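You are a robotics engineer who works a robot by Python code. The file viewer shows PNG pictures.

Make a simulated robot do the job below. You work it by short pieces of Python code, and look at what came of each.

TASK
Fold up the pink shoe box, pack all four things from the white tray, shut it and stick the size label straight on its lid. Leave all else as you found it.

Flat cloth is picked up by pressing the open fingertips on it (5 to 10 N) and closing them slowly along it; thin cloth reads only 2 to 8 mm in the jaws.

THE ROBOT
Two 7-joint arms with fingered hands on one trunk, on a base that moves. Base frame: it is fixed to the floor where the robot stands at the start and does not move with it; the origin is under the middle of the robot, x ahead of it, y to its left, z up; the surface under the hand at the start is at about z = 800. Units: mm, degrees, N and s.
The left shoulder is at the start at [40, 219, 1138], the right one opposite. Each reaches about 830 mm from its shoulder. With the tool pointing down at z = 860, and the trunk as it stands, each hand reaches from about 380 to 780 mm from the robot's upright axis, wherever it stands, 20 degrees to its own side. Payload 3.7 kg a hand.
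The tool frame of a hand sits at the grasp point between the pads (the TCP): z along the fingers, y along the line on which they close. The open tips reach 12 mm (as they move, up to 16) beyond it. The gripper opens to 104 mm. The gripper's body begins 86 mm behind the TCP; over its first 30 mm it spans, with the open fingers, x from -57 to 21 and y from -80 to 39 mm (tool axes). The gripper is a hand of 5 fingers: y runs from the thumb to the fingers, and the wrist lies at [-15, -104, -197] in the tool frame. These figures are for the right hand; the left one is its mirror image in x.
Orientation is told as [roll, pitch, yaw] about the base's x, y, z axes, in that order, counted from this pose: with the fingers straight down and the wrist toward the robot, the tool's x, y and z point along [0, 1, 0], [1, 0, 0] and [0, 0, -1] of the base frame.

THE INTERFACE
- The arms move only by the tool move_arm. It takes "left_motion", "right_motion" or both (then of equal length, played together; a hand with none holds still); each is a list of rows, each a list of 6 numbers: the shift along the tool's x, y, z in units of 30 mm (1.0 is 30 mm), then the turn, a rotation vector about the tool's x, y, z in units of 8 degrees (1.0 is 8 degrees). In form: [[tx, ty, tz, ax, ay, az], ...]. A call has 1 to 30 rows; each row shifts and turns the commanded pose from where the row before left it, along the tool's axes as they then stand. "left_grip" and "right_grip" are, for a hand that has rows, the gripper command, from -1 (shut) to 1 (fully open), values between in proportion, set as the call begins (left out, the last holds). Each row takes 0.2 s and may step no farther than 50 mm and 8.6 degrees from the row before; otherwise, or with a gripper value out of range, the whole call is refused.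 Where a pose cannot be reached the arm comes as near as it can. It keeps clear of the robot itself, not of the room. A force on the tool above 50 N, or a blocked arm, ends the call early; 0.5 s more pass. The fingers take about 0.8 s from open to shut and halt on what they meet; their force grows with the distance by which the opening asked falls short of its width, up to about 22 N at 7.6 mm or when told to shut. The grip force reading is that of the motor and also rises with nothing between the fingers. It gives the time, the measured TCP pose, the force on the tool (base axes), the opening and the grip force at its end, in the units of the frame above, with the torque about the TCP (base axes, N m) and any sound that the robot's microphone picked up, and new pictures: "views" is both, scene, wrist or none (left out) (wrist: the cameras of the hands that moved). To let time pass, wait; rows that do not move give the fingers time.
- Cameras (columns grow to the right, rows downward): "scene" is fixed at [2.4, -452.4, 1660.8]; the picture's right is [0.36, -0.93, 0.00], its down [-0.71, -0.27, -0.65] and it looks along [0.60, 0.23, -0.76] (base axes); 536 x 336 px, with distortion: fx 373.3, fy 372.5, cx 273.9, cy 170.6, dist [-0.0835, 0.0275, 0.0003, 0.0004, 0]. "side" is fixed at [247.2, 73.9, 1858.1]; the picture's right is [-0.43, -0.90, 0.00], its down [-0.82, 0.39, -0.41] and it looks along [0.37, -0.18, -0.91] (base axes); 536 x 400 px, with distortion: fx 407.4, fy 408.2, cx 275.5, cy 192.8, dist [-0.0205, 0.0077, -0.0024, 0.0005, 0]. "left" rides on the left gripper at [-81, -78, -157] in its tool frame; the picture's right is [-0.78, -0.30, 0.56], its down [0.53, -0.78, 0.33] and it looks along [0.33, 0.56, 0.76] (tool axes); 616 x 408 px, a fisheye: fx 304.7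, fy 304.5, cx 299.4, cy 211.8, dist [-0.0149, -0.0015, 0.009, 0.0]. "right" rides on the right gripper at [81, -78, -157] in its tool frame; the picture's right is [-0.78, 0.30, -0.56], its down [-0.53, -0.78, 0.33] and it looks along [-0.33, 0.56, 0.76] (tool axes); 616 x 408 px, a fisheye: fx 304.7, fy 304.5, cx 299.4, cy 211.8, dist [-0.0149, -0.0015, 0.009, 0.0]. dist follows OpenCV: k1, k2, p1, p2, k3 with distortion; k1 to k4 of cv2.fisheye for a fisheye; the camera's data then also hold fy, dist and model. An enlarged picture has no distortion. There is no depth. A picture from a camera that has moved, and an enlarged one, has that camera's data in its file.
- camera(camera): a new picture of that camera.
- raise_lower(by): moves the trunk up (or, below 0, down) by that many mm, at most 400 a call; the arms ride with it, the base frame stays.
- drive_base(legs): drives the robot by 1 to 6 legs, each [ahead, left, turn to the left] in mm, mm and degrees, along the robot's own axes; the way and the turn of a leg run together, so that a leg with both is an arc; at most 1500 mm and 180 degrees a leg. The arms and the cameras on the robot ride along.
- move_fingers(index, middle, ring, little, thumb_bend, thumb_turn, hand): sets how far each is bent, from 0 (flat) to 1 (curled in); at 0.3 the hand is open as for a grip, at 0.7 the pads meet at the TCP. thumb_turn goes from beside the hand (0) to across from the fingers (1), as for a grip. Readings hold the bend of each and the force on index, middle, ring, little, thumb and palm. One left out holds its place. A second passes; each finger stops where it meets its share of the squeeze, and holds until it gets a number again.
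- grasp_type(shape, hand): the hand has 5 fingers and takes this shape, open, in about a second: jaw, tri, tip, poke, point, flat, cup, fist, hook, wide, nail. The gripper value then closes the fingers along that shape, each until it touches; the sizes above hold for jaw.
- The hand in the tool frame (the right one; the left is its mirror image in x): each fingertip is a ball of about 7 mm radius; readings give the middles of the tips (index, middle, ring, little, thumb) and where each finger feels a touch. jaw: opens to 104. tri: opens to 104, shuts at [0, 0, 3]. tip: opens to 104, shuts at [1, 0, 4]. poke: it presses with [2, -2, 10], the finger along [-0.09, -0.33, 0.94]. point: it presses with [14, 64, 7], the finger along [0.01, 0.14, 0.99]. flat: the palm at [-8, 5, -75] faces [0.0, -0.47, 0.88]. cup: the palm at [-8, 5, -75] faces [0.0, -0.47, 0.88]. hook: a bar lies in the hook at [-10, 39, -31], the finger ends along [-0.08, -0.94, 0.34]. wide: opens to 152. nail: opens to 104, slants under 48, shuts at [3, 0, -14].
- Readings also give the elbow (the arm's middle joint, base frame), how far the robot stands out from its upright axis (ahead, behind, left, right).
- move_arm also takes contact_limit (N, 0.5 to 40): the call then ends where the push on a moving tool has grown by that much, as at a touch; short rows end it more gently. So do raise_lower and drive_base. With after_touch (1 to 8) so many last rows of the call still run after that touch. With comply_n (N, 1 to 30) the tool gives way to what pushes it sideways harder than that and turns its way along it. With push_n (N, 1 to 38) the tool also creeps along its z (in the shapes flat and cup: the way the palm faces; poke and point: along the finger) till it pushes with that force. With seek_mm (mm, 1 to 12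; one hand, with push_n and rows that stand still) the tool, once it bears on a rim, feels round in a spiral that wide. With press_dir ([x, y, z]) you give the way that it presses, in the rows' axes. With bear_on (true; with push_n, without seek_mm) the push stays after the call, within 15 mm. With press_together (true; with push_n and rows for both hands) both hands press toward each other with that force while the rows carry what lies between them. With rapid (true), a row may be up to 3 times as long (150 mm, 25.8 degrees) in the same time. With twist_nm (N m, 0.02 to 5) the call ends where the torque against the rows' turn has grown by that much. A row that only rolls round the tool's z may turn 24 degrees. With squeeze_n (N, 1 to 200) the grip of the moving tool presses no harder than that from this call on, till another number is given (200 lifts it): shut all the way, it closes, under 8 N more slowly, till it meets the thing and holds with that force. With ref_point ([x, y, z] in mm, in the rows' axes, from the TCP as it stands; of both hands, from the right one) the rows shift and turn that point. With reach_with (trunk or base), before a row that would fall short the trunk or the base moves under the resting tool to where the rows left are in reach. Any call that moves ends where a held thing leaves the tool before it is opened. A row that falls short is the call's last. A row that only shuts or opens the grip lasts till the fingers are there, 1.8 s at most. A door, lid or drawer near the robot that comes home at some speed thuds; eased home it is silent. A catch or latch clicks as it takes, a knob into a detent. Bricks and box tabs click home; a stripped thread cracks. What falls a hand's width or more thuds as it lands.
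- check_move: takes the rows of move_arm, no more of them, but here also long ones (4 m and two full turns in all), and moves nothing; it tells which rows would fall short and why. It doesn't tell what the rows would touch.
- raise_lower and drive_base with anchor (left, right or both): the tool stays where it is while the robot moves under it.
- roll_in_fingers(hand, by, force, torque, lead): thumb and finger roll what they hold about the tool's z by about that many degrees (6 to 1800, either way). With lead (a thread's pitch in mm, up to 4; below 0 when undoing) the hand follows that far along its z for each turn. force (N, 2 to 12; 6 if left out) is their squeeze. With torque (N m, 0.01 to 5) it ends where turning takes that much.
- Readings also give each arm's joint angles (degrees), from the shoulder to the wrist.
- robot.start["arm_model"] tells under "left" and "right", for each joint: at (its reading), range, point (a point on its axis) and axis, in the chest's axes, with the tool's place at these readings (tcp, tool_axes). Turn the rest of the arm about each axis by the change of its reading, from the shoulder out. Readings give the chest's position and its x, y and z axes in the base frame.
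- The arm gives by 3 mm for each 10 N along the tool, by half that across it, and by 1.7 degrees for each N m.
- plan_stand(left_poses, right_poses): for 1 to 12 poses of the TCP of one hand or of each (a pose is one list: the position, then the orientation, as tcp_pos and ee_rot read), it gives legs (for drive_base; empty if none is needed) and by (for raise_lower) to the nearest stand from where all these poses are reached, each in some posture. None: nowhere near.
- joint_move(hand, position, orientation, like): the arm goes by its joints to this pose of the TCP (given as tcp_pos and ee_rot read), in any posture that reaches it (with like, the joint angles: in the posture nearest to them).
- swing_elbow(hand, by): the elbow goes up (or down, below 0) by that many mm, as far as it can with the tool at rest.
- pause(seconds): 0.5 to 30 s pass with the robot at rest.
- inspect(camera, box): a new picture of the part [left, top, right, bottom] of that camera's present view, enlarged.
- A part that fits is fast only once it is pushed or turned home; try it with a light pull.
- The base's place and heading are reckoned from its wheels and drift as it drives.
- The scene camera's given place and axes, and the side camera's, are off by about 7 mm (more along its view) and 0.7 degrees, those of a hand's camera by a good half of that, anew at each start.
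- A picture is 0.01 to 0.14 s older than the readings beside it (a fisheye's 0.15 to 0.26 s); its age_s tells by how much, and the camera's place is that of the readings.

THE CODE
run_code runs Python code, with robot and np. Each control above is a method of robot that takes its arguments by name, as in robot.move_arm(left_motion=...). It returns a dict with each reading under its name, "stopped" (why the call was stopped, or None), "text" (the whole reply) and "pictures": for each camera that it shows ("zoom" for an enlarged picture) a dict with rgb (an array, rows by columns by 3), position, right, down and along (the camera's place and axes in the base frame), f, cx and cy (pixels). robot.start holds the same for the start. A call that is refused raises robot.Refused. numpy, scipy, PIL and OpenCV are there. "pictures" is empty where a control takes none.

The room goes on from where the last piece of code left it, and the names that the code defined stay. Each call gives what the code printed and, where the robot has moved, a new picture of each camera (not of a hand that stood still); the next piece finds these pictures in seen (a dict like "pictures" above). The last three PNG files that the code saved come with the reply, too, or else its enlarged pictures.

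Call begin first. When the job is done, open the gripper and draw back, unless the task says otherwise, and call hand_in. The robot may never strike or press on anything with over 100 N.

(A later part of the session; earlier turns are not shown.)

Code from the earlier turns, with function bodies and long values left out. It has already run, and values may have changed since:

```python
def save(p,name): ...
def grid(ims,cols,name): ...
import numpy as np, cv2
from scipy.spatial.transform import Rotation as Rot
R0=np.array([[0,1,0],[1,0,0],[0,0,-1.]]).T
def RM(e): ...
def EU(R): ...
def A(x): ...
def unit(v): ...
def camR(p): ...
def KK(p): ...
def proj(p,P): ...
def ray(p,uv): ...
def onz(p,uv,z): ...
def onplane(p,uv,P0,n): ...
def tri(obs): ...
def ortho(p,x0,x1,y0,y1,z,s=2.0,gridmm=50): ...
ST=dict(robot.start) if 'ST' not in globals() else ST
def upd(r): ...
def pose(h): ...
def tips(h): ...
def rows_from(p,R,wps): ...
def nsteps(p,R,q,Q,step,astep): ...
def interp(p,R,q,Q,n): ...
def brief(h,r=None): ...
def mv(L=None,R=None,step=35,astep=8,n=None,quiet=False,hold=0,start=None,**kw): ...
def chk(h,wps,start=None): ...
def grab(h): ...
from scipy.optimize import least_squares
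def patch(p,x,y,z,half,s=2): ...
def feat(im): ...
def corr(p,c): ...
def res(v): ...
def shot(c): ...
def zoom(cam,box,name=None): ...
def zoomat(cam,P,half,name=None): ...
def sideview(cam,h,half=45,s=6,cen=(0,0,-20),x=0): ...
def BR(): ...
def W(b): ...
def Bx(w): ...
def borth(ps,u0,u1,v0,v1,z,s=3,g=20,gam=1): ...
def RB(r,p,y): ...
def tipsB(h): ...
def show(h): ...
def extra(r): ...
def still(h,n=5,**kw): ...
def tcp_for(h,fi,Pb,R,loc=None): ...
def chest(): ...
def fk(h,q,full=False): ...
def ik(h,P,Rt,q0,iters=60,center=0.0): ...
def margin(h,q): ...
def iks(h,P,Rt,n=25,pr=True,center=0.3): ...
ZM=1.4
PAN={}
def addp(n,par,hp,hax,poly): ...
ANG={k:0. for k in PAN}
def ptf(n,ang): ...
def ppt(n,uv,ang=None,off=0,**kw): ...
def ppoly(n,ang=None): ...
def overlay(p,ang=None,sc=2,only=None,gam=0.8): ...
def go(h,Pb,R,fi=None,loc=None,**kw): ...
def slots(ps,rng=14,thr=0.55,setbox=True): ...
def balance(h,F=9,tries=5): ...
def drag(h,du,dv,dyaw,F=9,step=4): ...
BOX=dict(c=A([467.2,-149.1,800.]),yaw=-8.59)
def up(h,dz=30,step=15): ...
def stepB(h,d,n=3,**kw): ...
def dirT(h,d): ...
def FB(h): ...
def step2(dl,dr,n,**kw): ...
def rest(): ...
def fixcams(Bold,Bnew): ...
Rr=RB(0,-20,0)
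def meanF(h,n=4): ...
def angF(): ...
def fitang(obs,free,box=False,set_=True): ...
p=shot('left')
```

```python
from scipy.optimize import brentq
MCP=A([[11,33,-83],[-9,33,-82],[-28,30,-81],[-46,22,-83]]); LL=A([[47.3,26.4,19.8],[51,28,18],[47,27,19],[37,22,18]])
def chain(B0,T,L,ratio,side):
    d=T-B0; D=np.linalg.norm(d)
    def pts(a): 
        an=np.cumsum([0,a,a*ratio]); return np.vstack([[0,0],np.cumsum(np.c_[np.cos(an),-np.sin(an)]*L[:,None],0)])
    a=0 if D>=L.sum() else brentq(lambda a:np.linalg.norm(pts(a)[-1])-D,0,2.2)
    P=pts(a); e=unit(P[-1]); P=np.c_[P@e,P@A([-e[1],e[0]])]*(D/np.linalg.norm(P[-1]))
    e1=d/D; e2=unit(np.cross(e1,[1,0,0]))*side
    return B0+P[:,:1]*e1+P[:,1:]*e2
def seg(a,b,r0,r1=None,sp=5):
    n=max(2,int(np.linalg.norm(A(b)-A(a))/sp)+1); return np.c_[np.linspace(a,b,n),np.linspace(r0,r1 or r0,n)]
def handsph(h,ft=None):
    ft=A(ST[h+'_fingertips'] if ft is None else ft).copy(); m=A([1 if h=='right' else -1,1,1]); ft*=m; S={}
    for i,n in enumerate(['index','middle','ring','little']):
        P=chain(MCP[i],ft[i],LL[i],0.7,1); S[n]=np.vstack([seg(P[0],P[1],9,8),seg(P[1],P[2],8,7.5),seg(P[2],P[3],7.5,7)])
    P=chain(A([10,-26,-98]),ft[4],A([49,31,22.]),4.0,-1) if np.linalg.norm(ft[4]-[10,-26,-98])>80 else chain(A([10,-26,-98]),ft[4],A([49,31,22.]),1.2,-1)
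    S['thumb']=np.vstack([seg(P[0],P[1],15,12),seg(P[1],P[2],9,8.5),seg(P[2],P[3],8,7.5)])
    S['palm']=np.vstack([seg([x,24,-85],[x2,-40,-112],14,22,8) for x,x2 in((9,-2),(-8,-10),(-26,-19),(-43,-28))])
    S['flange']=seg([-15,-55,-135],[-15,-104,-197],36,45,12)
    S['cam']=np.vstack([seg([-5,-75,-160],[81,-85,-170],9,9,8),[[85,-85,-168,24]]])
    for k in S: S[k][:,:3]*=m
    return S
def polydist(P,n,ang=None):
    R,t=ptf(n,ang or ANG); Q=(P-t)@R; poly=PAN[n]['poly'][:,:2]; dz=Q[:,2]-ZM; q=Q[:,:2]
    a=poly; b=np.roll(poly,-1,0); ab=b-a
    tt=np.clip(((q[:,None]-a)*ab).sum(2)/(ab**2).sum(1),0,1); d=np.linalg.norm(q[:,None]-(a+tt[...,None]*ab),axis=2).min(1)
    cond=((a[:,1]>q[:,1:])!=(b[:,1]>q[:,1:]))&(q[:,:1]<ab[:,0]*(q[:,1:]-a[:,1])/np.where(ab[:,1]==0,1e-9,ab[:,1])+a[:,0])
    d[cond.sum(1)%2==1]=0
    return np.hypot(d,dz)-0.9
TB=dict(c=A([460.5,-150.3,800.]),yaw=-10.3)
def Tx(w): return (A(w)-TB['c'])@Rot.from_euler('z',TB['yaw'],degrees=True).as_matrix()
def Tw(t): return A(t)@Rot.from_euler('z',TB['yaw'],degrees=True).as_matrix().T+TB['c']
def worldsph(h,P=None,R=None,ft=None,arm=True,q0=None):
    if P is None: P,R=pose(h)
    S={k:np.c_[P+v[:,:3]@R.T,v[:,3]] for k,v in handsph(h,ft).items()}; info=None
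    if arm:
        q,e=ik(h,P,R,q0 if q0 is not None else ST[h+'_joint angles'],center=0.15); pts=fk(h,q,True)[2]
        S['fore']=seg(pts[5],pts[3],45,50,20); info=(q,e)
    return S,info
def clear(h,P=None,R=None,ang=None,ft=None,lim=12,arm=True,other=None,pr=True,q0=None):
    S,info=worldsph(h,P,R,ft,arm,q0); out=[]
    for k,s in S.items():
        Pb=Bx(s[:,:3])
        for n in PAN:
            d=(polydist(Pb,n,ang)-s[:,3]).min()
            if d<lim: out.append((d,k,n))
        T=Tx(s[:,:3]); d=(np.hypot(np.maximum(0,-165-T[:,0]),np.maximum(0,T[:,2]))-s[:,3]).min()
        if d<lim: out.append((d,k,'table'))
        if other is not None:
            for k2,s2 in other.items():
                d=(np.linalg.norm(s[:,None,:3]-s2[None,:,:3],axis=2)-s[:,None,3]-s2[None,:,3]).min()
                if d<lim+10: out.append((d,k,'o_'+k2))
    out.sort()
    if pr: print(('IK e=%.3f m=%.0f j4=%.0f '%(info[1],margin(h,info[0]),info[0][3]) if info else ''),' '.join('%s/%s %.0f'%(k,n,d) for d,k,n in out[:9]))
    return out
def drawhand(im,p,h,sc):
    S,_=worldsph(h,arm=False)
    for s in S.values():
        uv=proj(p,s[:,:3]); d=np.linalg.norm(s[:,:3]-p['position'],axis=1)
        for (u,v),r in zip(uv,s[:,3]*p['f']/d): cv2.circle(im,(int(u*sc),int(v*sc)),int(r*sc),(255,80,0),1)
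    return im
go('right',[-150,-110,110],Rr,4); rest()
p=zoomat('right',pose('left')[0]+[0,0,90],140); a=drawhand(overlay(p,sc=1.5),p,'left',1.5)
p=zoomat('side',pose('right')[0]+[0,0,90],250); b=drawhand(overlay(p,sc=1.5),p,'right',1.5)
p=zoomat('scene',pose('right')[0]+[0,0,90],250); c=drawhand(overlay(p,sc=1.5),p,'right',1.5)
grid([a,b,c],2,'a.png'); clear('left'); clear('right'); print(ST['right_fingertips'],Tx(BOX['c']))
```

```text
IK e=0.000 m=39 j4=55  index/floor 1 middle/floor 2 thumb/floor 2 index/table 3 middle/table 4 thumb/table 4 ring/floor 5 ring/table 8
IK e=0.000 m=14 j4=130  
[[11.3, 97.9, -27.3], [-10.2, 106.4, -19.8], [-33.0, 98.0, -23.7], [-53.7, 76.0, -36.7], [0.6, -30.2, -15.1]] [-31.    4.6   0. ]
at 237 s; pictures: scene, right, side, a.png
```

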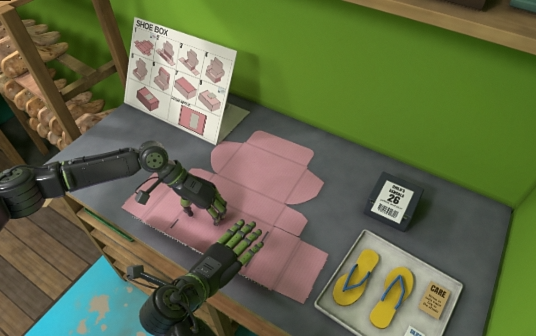

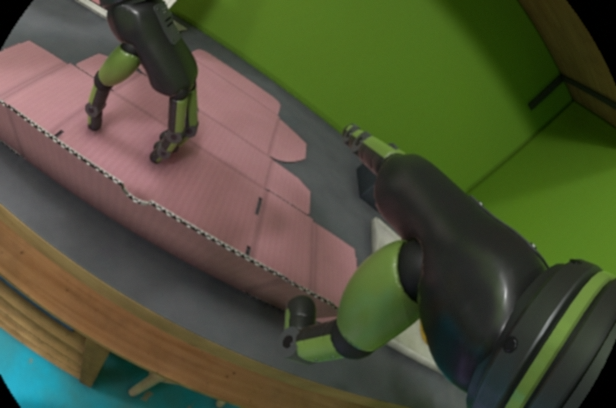

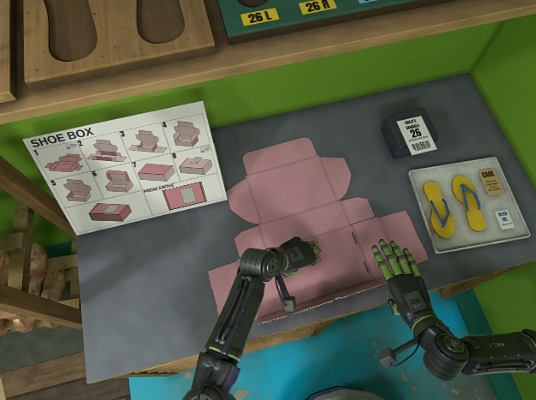

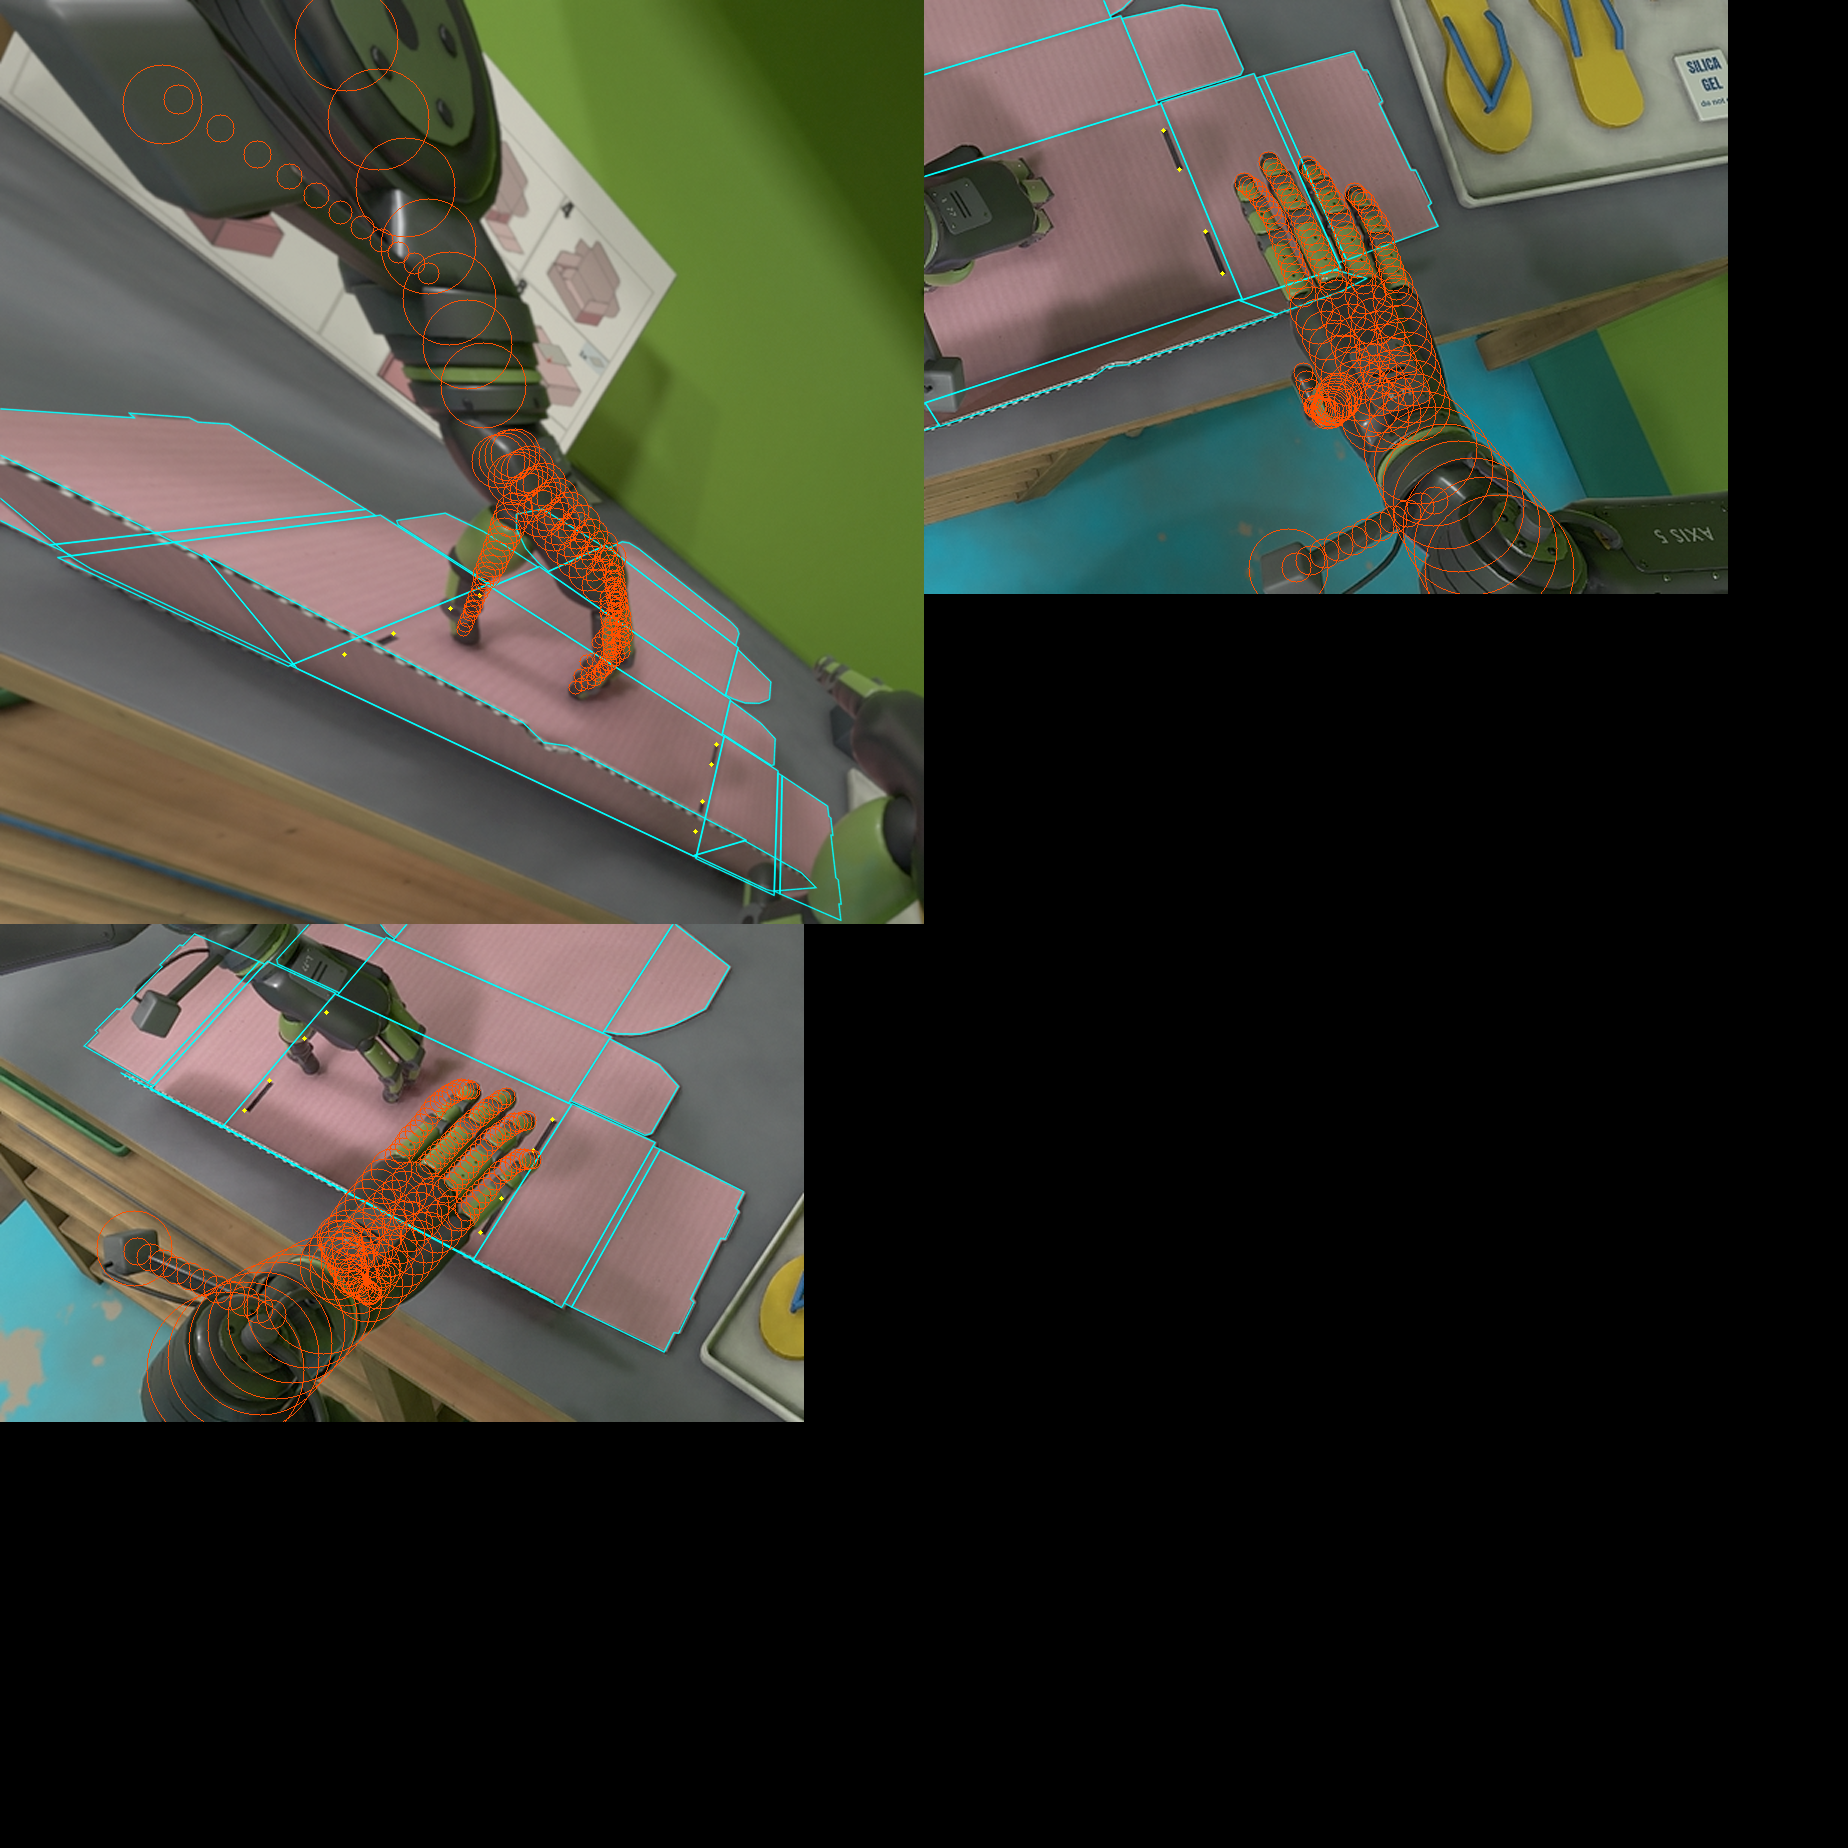

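```python
go('right',[-100,-260,150],RB(0,-10,20))
def fingers(h,wait=1.5,**kw):
    r=upd(robot.move_fingers(hand=h,**kw)); extra(r)
    if wait: upd(robot.pause(seconds=wait))
    return ST[h+'_fingertips']
ims=[]
for b,t in ((0,0),(0.5,0),(1,0),(1,0.3),(1,0.6),(0,0.5)):
    f=fingers('right',thumb_bend=b,thumb_turn=t); print(b,t,f[4],ST['right_bend'])
    ims.append(zoomat('side',pose('right')[0]+[0,0,60],160))
grid(ims,3,'a.png')
```

```text
0 0 [87.3, -67.1, -45.7] [0.0, 0.0, 0.0, 0.0, 0.05, 0.35]
0.5 0 [99.9, -5.9, -69.7] [0.0, 0.0, 0.0, 0.0, 0.4, 0.13]
1 0 [39.6, 43.0, -53.4] [0.0, 0.0, 0.0, 0.0, 0.95, 0.0]
1 0.3 [38.0, 41.8, -48.2] [0.0, 0.0, 0.0, 0.0, 0.97, 0.06]
1 0.6 [38.9, 40.6, -48.1] [0.0, 0.0, 0.0, 0.0, 0.98, 0.06]
0 0.5 [72.4, -71.3, -29.8] [0.0, 0.0, 0.0, 0.0, 0.05, 0.47]
at 256 s; pictures: scene, right, side, a.png
```

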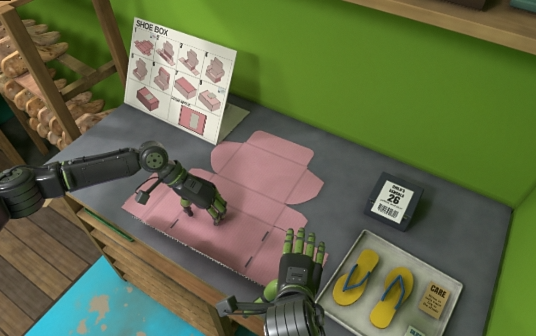

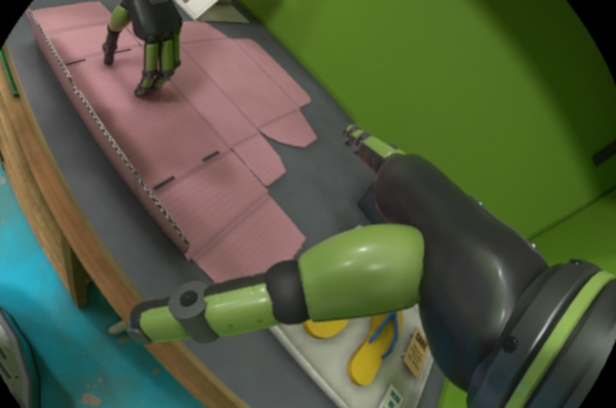

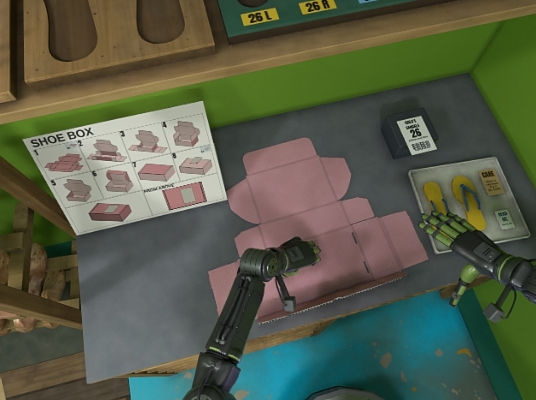

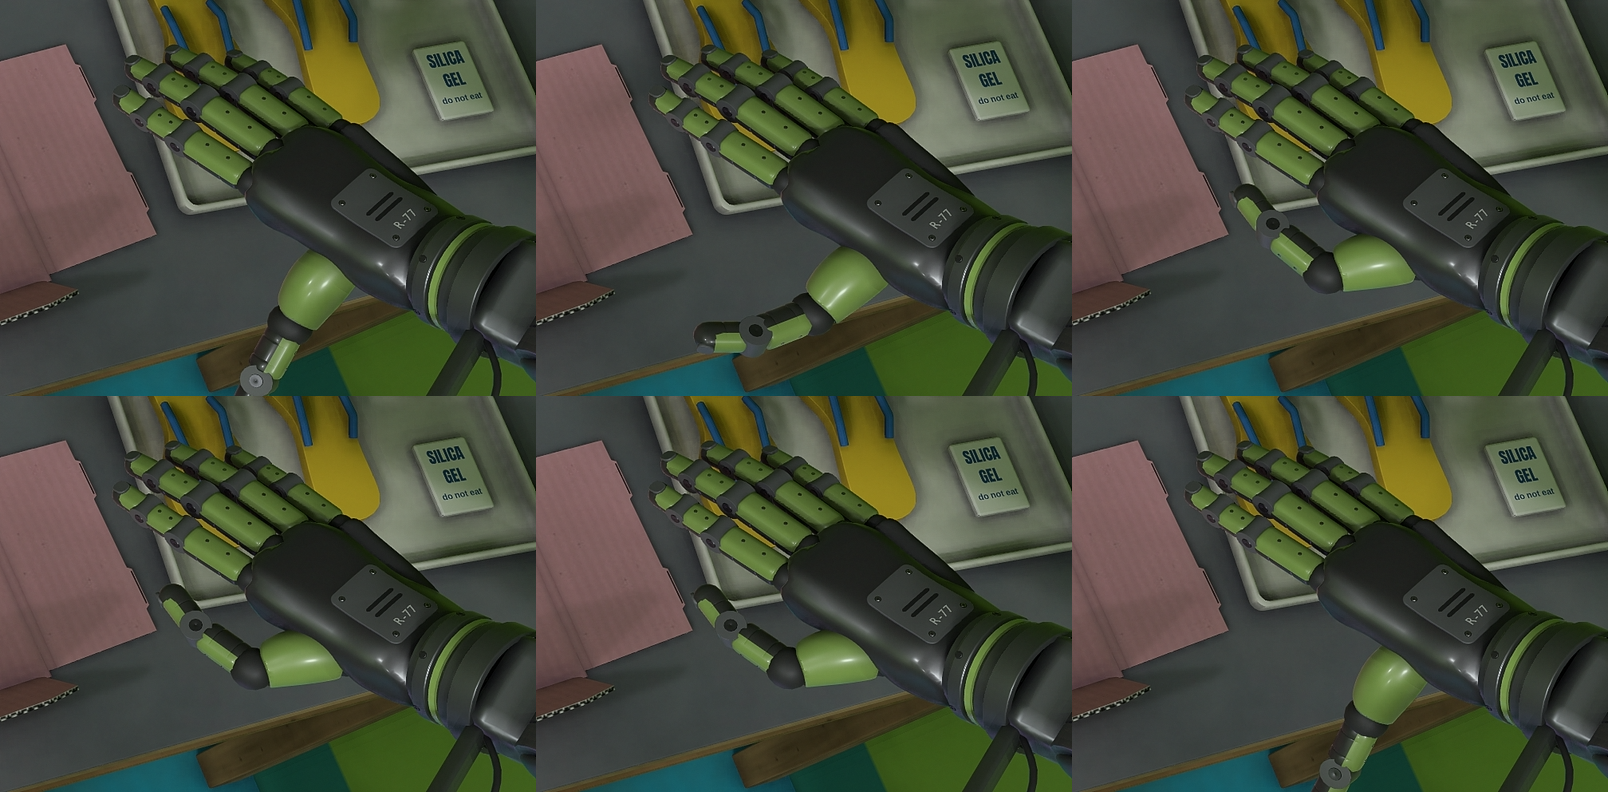

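```python
ftR=fingers('right',thumb_bend=1,thumb_turn=0)
FT_TIP_L=[[-0.3,58.4,2.1],[8.5,-3.6,-45.0],[24.8,-6.5,-50.5],[37.8,-6.6,-56.9],[0,-59,2]]
def RZ(yaw,pitch=0,roll=0):
    """yaw about the vertical; pitch<0 = fingers forward/up; roll about the heading (+ = body leans to the hand's right)"""
    return BR()@Rot.from_euler('z',yaw,degrees=True).as_matrix()@Rot.from_euler('x',roll,degrees=True).as_matrix()@Rot.from_euler('y',pitch,degrees=True).as_matrix()@R0
Bsave=dict(BOX); Tsave=dict(TB)
sh=Tw([-90,0,0])-Tw([0,0,0])
BOX.update(c=Tw([-129,0,0])+sh,yaw=-10.3); TB['c']=TB['c']+sh
for lean in (0,20,30):
    RL=RZ(-90,0,lean); PL=W([15,20,11.5]); print('left lean',lean,end=' '); clear('left',PL,RL,ft=FT_TIP_L,ang=dict(ANG,B=122,lid=10),lim=10)
RL=RZ(-90,0,25); SL_,_=worldsph('left',W([5,20,11.5]),RL,FT_TIP_L)
for b,yaw,pit in ((10,70,-12),(20,70,-15),(40,75,-20),(60,80,-25),(90,85,-30),(110,90,-30),(122,90,-30)):
    a=dict(ANG,B=b,lid=10 if b>20 else 0,wR=6 if b>20 else 0); R=RZ(yaw,pit); P=tcp_for('right',0,ppt('wR',(200,-140 if b>10 else -148),a,off=-9),R)
    print(b,Bx(P).round(0),end=' '); clear('right',P,R,a,other=SL_,lim=10)
BOX.update(Bsave); TB.update(Tsave)
```

```text
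left lean 0 IK e=0.000 m=44 j4=100  cam/T -20 cam/lid -20 palm/lid -15 thumb/lid -15 cam/wL -12 middle/lid -9 ring/B -9 ring/lid -5 index/lid -3
left lean 20 IK e=0.000 m=30 j4=114  flange/lid -27 palm/lid -20 flange/wL -17 fore/wL -14 flange/T -11 fore/lid -10 ring/lid -10 little/lid -8 fore/T -8
left lean 30 IK e=0.000 m=24 j4=120  flange/lid -41 flange/wL -37 flange/T -36 fore/lid -30 fore/T -28 fore/wL -26 palm/lid -20 little/lid -8 thumb/floor -0
10 [ 180. -237.  -34.] IK e=0.000 m=44 j4=51  middle/wR -8 ring/wR -8 index/wR -5 middle/table 1 ring/table 3 thumb/table 6 index/table 7 little/wR 8 thumb/eBR 9
20 [ 176. -226.  -17.] IK e=0.000 m=44 j4=56  middle/wR -8 ring/wR -8 index/wR -6 little/wR 6 thumb/eBR 7
40 [ 161. -224.   21.] IK e=0.000 m=39 j4=60  index/wR -7 middle/wR 1
60 [ 136. -219.   41.] IK e=0.000 m=34 j4=64  index/wR -8
90 [  83. -213.   50.] IK e=0.000 m=32 j4=75  index/wR 1
110 [  47. -212.   42.] IK e=0.000 m=31 j4=79  index/wR 1
122 [  25. -212.   31.] IK e=0.000 m=33 j4=84  index/wR 1
at 259 s; pictures: scene, right, side
```

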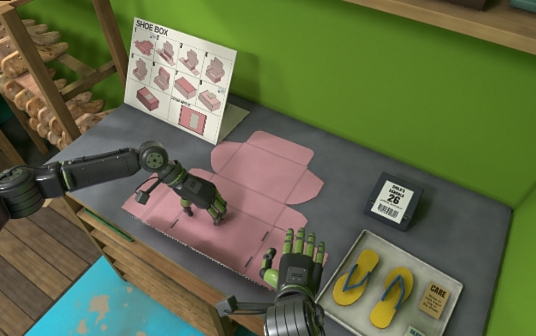

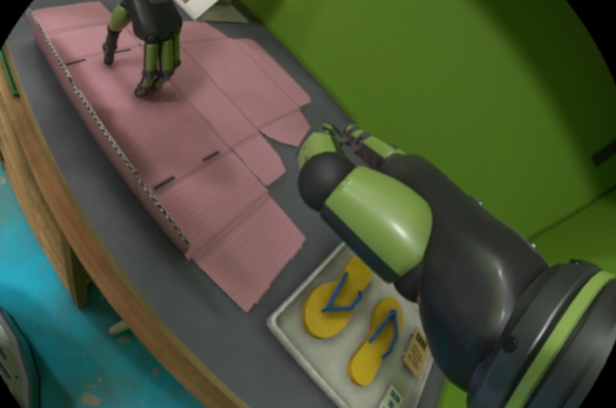

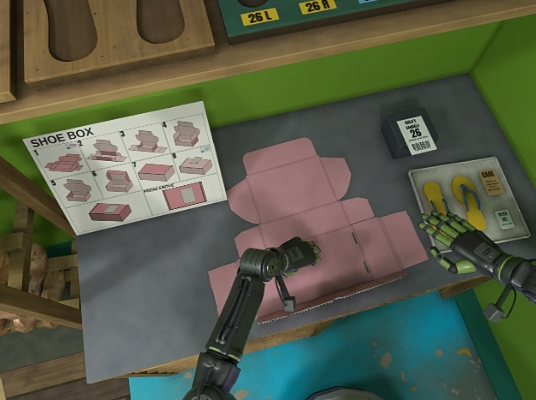

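```python
up('left',45)
upd(robot.grasp_type(shape='tip',hand='left')); still('left',6,left_grip=1); upd(robot.pause(seconds=1)); print(ST['left_fingertips'])
rest(); slots([shot('left'),shot('right')])
RL=RZ(-90)
clear('left',W([-70,0,13]),RL)
go('left',[-45,0,50],RL); go('left',[-55,0,15],RL,step=12); go('left',[-60,0,13.5],RL,step=12); show('left'); print(ST['left_joint angles'])
# pull: box ends at table coords (-129,0), yaw -10.3
Bn=dict(c=Tw([-129,0,0]),yaw=-10.3); Bo=dict(BOX)
go('left',[-72,0,13.5],RL,step=4)
BOX.update(Bn); go('left',[-73,0,13.5],RZ(-90),step=6,astep=1,contact_limit=6); show('left'); rest()
slots([shot('left'),shot('right')]); print(Tx(BOX['c']))
```

```text
[[-0.2, 58.5, 2.5], [9.2, -2.0, -46.7], [25.3, -7.8, -55.4], [36.8, -8.5, -61.5], [-0.3, -58.9, 1.7]]
slots n 8 shift [0.71, -0.08, -0.11] res [0.2 1.2 0.3 6.8 0.7 0.7 0.3 0.8 1.3 0.2 0.9 8.4 1.2 0.7 1.1 0.1]
{'c': array([ 431.5, -140.4,  800. ]), 'yaw': np.float64(-7.731415948855281)}
IK e=0.000 m=40 j4=71  index/floor 1 thumb/floor 1 thumb/F 3 index/F 3 index/table 4 thumb/table 4
left tcpB [-60.2  -0.9  12.2] rotB [ -0.2  -0.3 -90.2] FB [ 0.5 -0.  -0.5] ff [0.  0.  0.  0.  0.2 0.1] 
   tipsB [[-60.6, -59.4, 10.0], [-50.9, 1.3, 58.9], [-34.7, 7.1, 67.5], [-23.2, 7.8, 73.5], [-60.4, 58.0, 10.2]]
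[69.8, 19.1, -79.6, 68.1, 98.1, -58.8, -48.5]
left tcpB [-72.9  -1.1  14.1] rotB [  0.2   0.2 -89.4] FB [ 0.3 -0.7  0.4] ff [0.4 0.  0.  0.  0.1 0. ] 
   tipsB [[-72.4, -59.7, 12.1], [-63.8, 0.8, 60.8], [-47.8, 6.8, 69.6], [-36.4, 7.6, 75.8], [-72.4, 57.5, 12.4]]
slots n 2 shift [0.85, 0.24, 0.69] res [0. 0. 0. 0.]
{'c': array([ 334.5, -127.1,  800. ]), 'yaw': np.float64(-9.609722799762253)}
[-128.2    0.2    0. ]
at 273 s; pictures: scene, left, side
```

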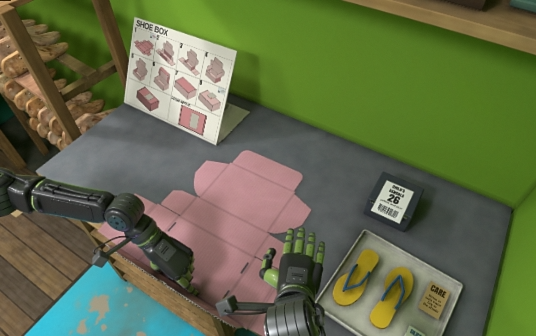

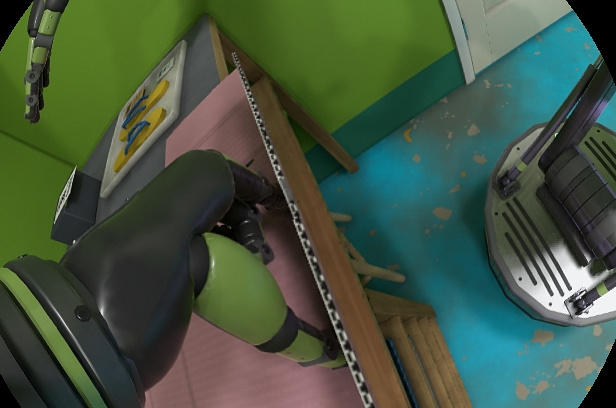

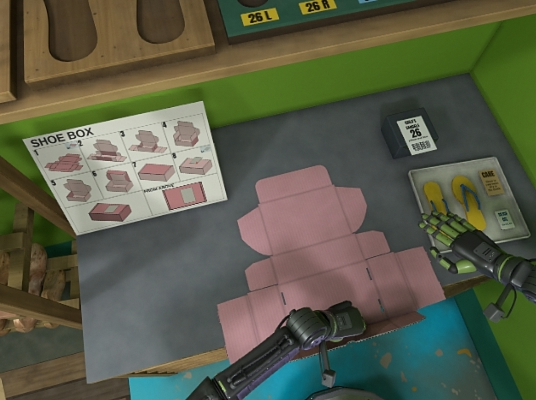

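```python
go('left',[-60,0,16],RL,step=6); RL=RZ(-90); go('left',[-50,20,120],RL,step=20)
go('right',[50,-290,130],RZ(50,-10))
rest(); slots([shot('left'),shot('right')]); Bb=dict(BOX)
r=upd(robot.drive_base(legs=[[90,0,0]])); extra(r); print(r['robot x, y, heading'])
go('left',[-10,60,130],RZ(-70)); go('right',[80,-290,130],RZ(60,-10)); rest()
slots([shot('left'),shot('right')]); print(ST['right_joint angles'])
save(overlay(shot('right')),'a.png')
```

```text
slots n 5 shift [-2.01, -0.89, 0.43] res [0.4 0.1 0.9 0.1 0.6 0.4 0.4 0.5 0.2 0.2]
{'c': array([ 332.3, -127.7,  800. ]), 'yaw': np.float64(-9.178519225096748)}
[-62.1, -49.8, -9.9]
slots n 5 shift [2.4, 2.47, 0.03] res [0.8 0.8 0.7 0.7 0.1 0.7 0.7 1.3 0.2 0.8]
{'c': array([ 335.1, -125.6,  800. ]), 'yaw': np.float64(-9.146417988554843)}
[51.1, 68.5, -45.1, 96.0, 108.5, -63.4, -44.9]
at 285 s; pictures: scene, right, left, side, a.png
```

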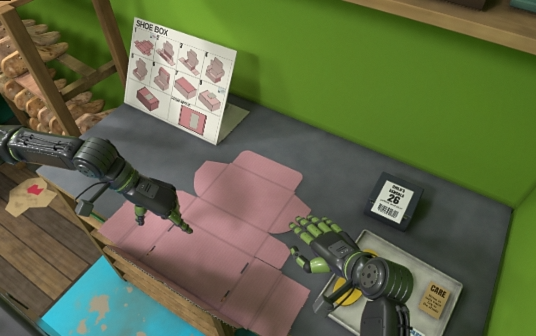

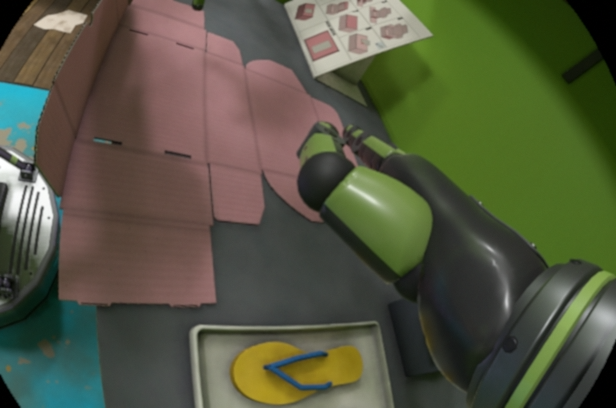

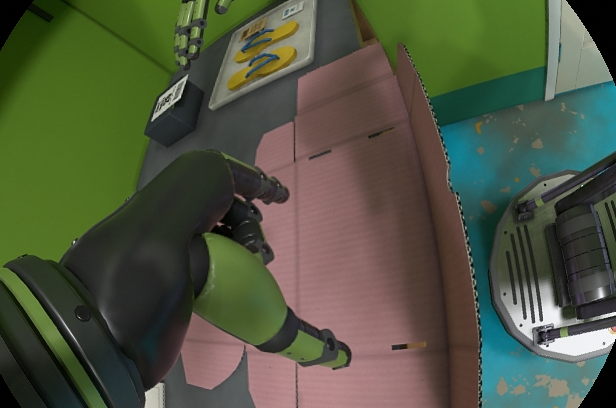

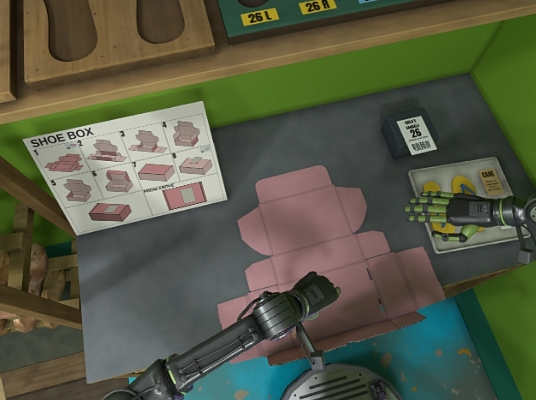

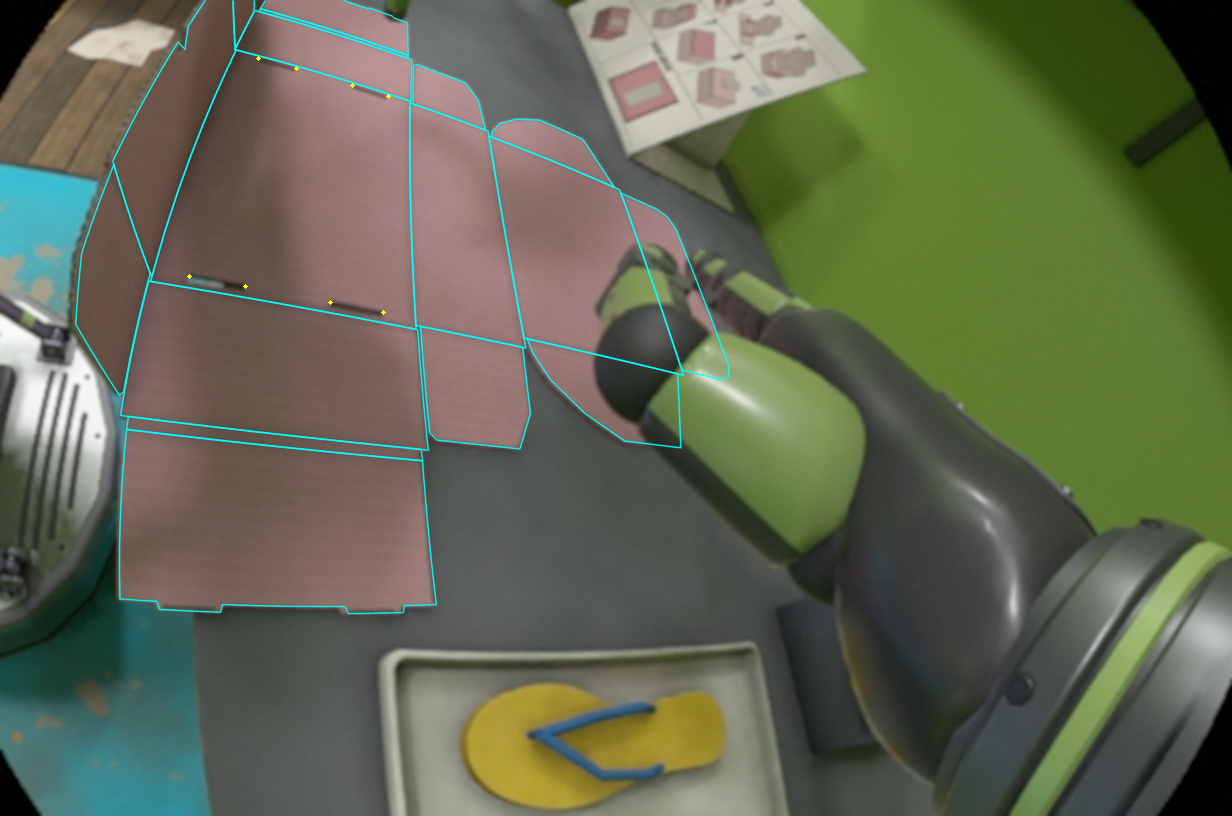

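```python
def fixall(Bold,Bnew):
    fixcams(Bold,Bnew); Rz=Rot.from_euler('z',Bnew['yaw']-Bold['yaw'],degrees=True).as_matrix()
    TB['c']=Bnew['c']+Rz@(TB['c']-Bold['c']); TB['yaw']+=Bnew['yaw']-Bold['yaw']
fixall(Bb,BOX)
RL=RZ(-90)
go('left',[-55,10,40],RL,step=25); go('left',[-67,10,16],RL,step=10); go('left',[-68,10,13],RL,step=10); show('left')
ims=[]
for z in (9,6,3):
    go('left',[-68,10,z],RL,step=1.5); f=meanF('left'); print(z,tipsB('left')[[0,4]].round(1).tolist(),f,ST['left_finger forces'])
    ims.append(shot('right'))
grid(ims,2,'a.png')
```

```text
left tcpB [-65.7  11.1  13.8] rotB [ -0.1  -0.2 -90.3] FB [-1.1  0.   0. ] ff [0.  0.  0.1 0.  0.  0.1] 
   tipsB [[-67.2, -47.5, 12.4], [-56.4, 13.3, 60.5], [-40.3, 19.0, 69.1], [-28.7, 19.7, 75.2], [-65.1, 71.0, 12.1]]
9 [[-69.8, -44.5, 6.5], [-71.2, 66.1, 9.2]] [-0.6 -1.4  4. ] [2.4, 0.1, 0.0, 0.1, 1.0, 0.0]
6 [[-69.8, -40.2, 3.1], [-69.7, 68.9, 4.4]] [-2.   0.1  4.7] [3.9, 0.1, 0.1, 0.0, 0.0, 0.1]
3 [[-69.6, -40.5, -2.8], [-68.9, 68.6, -0.5]] [-1.3 -2.2  4.4] [3.7, 0.0, 0.0, 0.0, 0.1, 0.0]
at 299 s; pictures: scene, left, side, a.png
```

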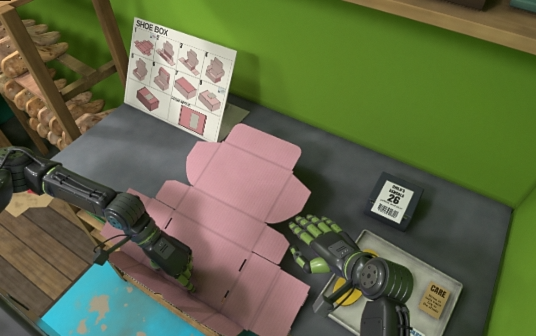

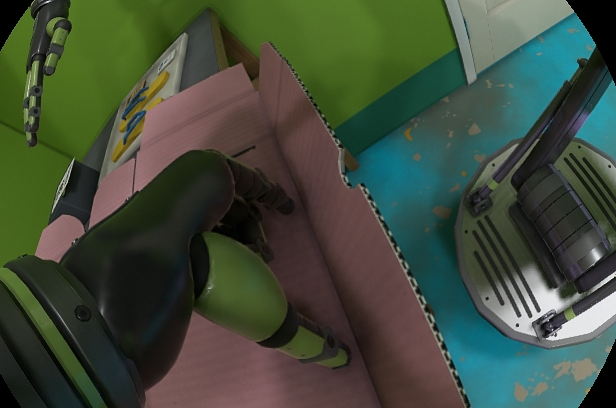

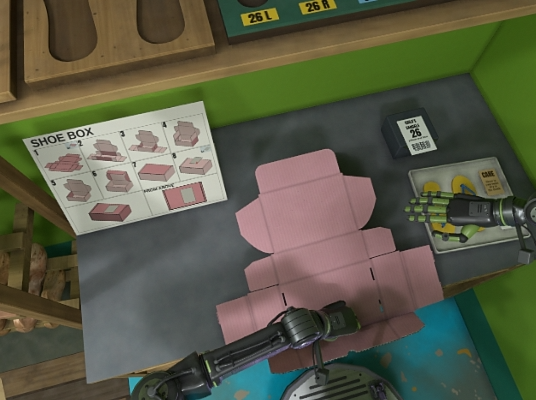

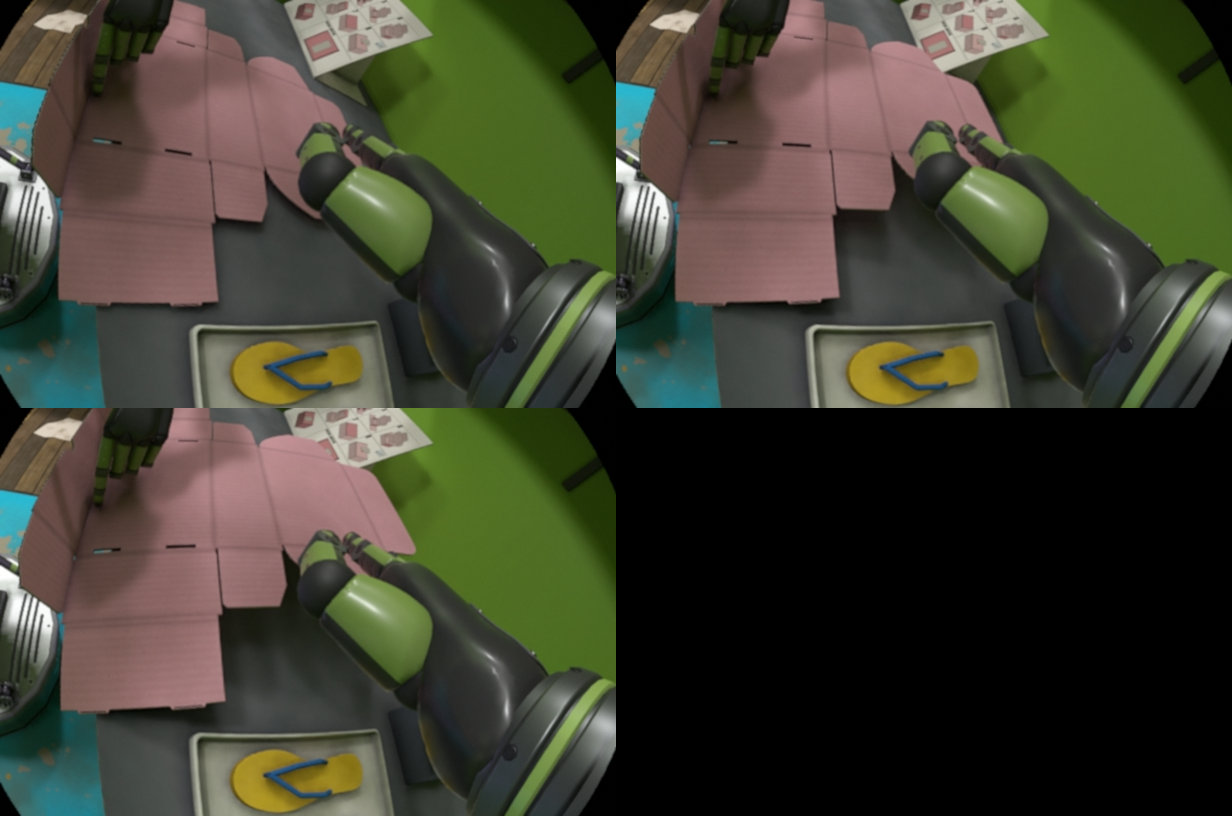

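```python
Rp=RZ(72,-15)
for Pb in ([185,-235,110],[190,-230,32],[200,-130,32]):
    print(Pb,end=' '); clear('right',tcp_for('right',0,Pb,Rp),Rp,lim=15)
    S,_=worldsph('right',tcp_for('right',0,Pb,Rp),Rp); s=np.vstack(list(S.values())); T=Tx(s[:,:3]); m=(T[:,1]-s[:,3]<-310); print('   lowest over tray',(T[m,2]-s[m,3]).min(),'max u there',(T[m,0]+s[m,3]).max())
p=shot('side'); print(Tx(onz(p,[[408,170],[497,156],[530,238],[434,253]],815)),Tx(onz(p,[[380,118],[420,108],[431,142],[392,156]],860)))
go('right',[185,-235,110],Rp,0); go('right',[190,-230,34],Rp,0,step=15,contact_limit=4); rest()
grid([shot('right'),zoomat('scene',W([180,-180,40]),160)],2,'a.png')
```

```text
[185, -235, 110] IK e=0.000 m=28 j4=46  
   lowest over tray 99.05732813204388 max u there 109.09747503745594
[190, -230, 32] IK e=0.000 m=28 j4=30  
   lowest over tray 24.635141273504473 max u there 112.11107613637405
[200, -130, 32] IK e=0.000 m=40 j4=49  
   lowest over tray 60.45677949515721 max u there 82.5471540346487
[[ 165.1 -324.7   15. ]
 [ 139.9 -595.6   15. ]
 [-111.5 -564.5   15. ]
 [ -81.6 -297.1   15. ]] [[ 326.9 -289.    60. ]
 [ 329.3 -416.4   60. ]
 [ 213.2 -400.6   60. ]
 [ 199.7 -276.3   60. ]]
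at 306 s; pictures: scene, right, side, a.png
```

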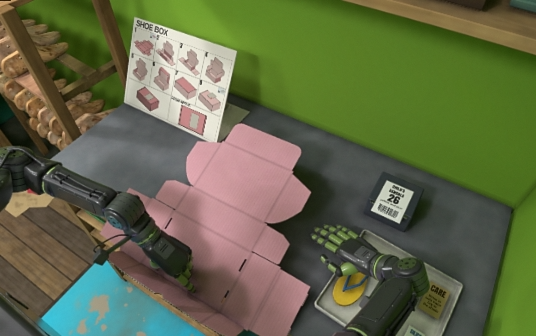

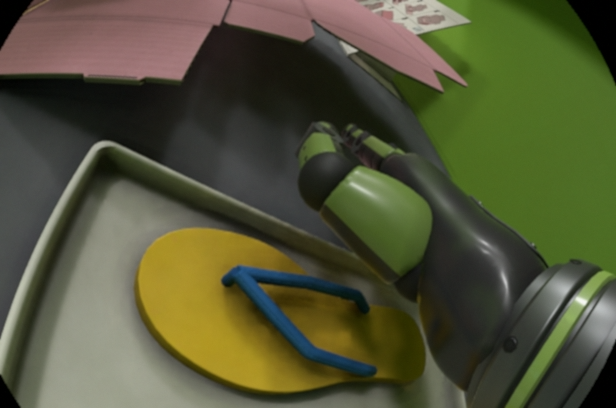

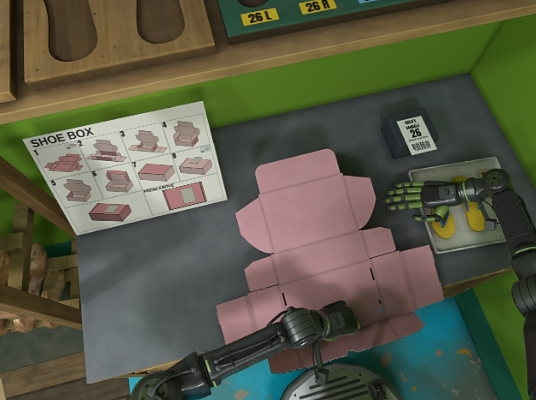

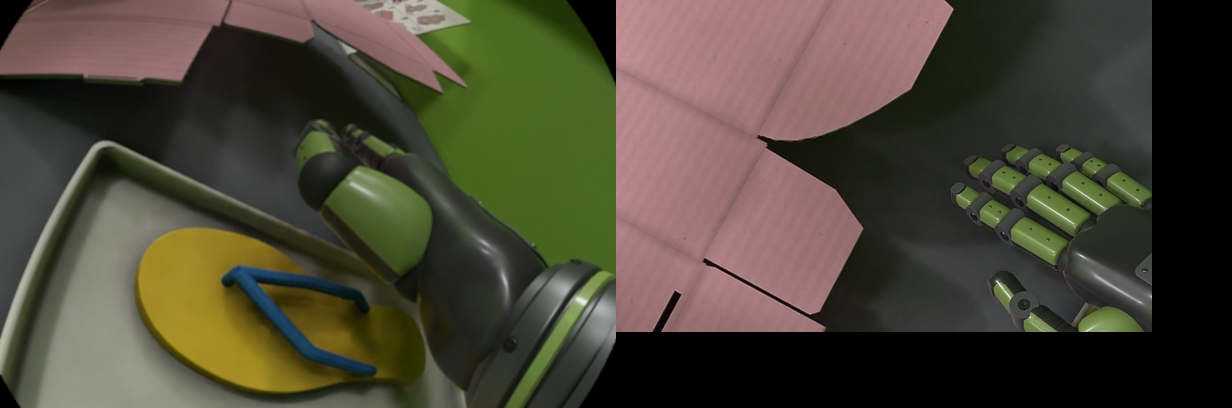

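```python
Rp=RZ(82,-18)
go('right',[208,-135,33],Rp,0,step=10,contact_limit=3); show('right')
go('left',[-68,10,12],RL,step=2); rest(); print(FB('right'),ST['right_finger forces'])
go('left',[-62,10,40],RL,step=6); rest(); print(FB('right'),ST['right_finger forces'])
grid([shot('right'),zoomat('scene',W([150,-150,40]),200)],2,'a.png')
```

```text
> right hand out of reach, approached as far as the arm can: row 8 (row 8: the arm is stretched; short by 9.0 mm and 1.0 degrees)
right tcpB [ 194.1 -254.5  -18.9] rotB [ -0.2 -16.8  78.3] FB [-0.4 -0.3  0. ] ff [0.1 0.  0.1 0.  0.  0. ] 
   tipsB [[200.3, -168.2, 35.5], [223.5, -162.4, 30.8], [243.9, -176.0, 32.2], [259.2, -204.5, 38.4], [159.0, -220.6, 45.6]]
[-0.3 -0.5  0.2] [0.0, 0.3, 0.0, 0.0, 0.0, 0.0]
[-0.4  0.2 -0.3] [0.1, 0.4, 0.0, 0.0, 0.0, 0.0]
at 316 s; pictures: scene, right, left, side, a.png
```

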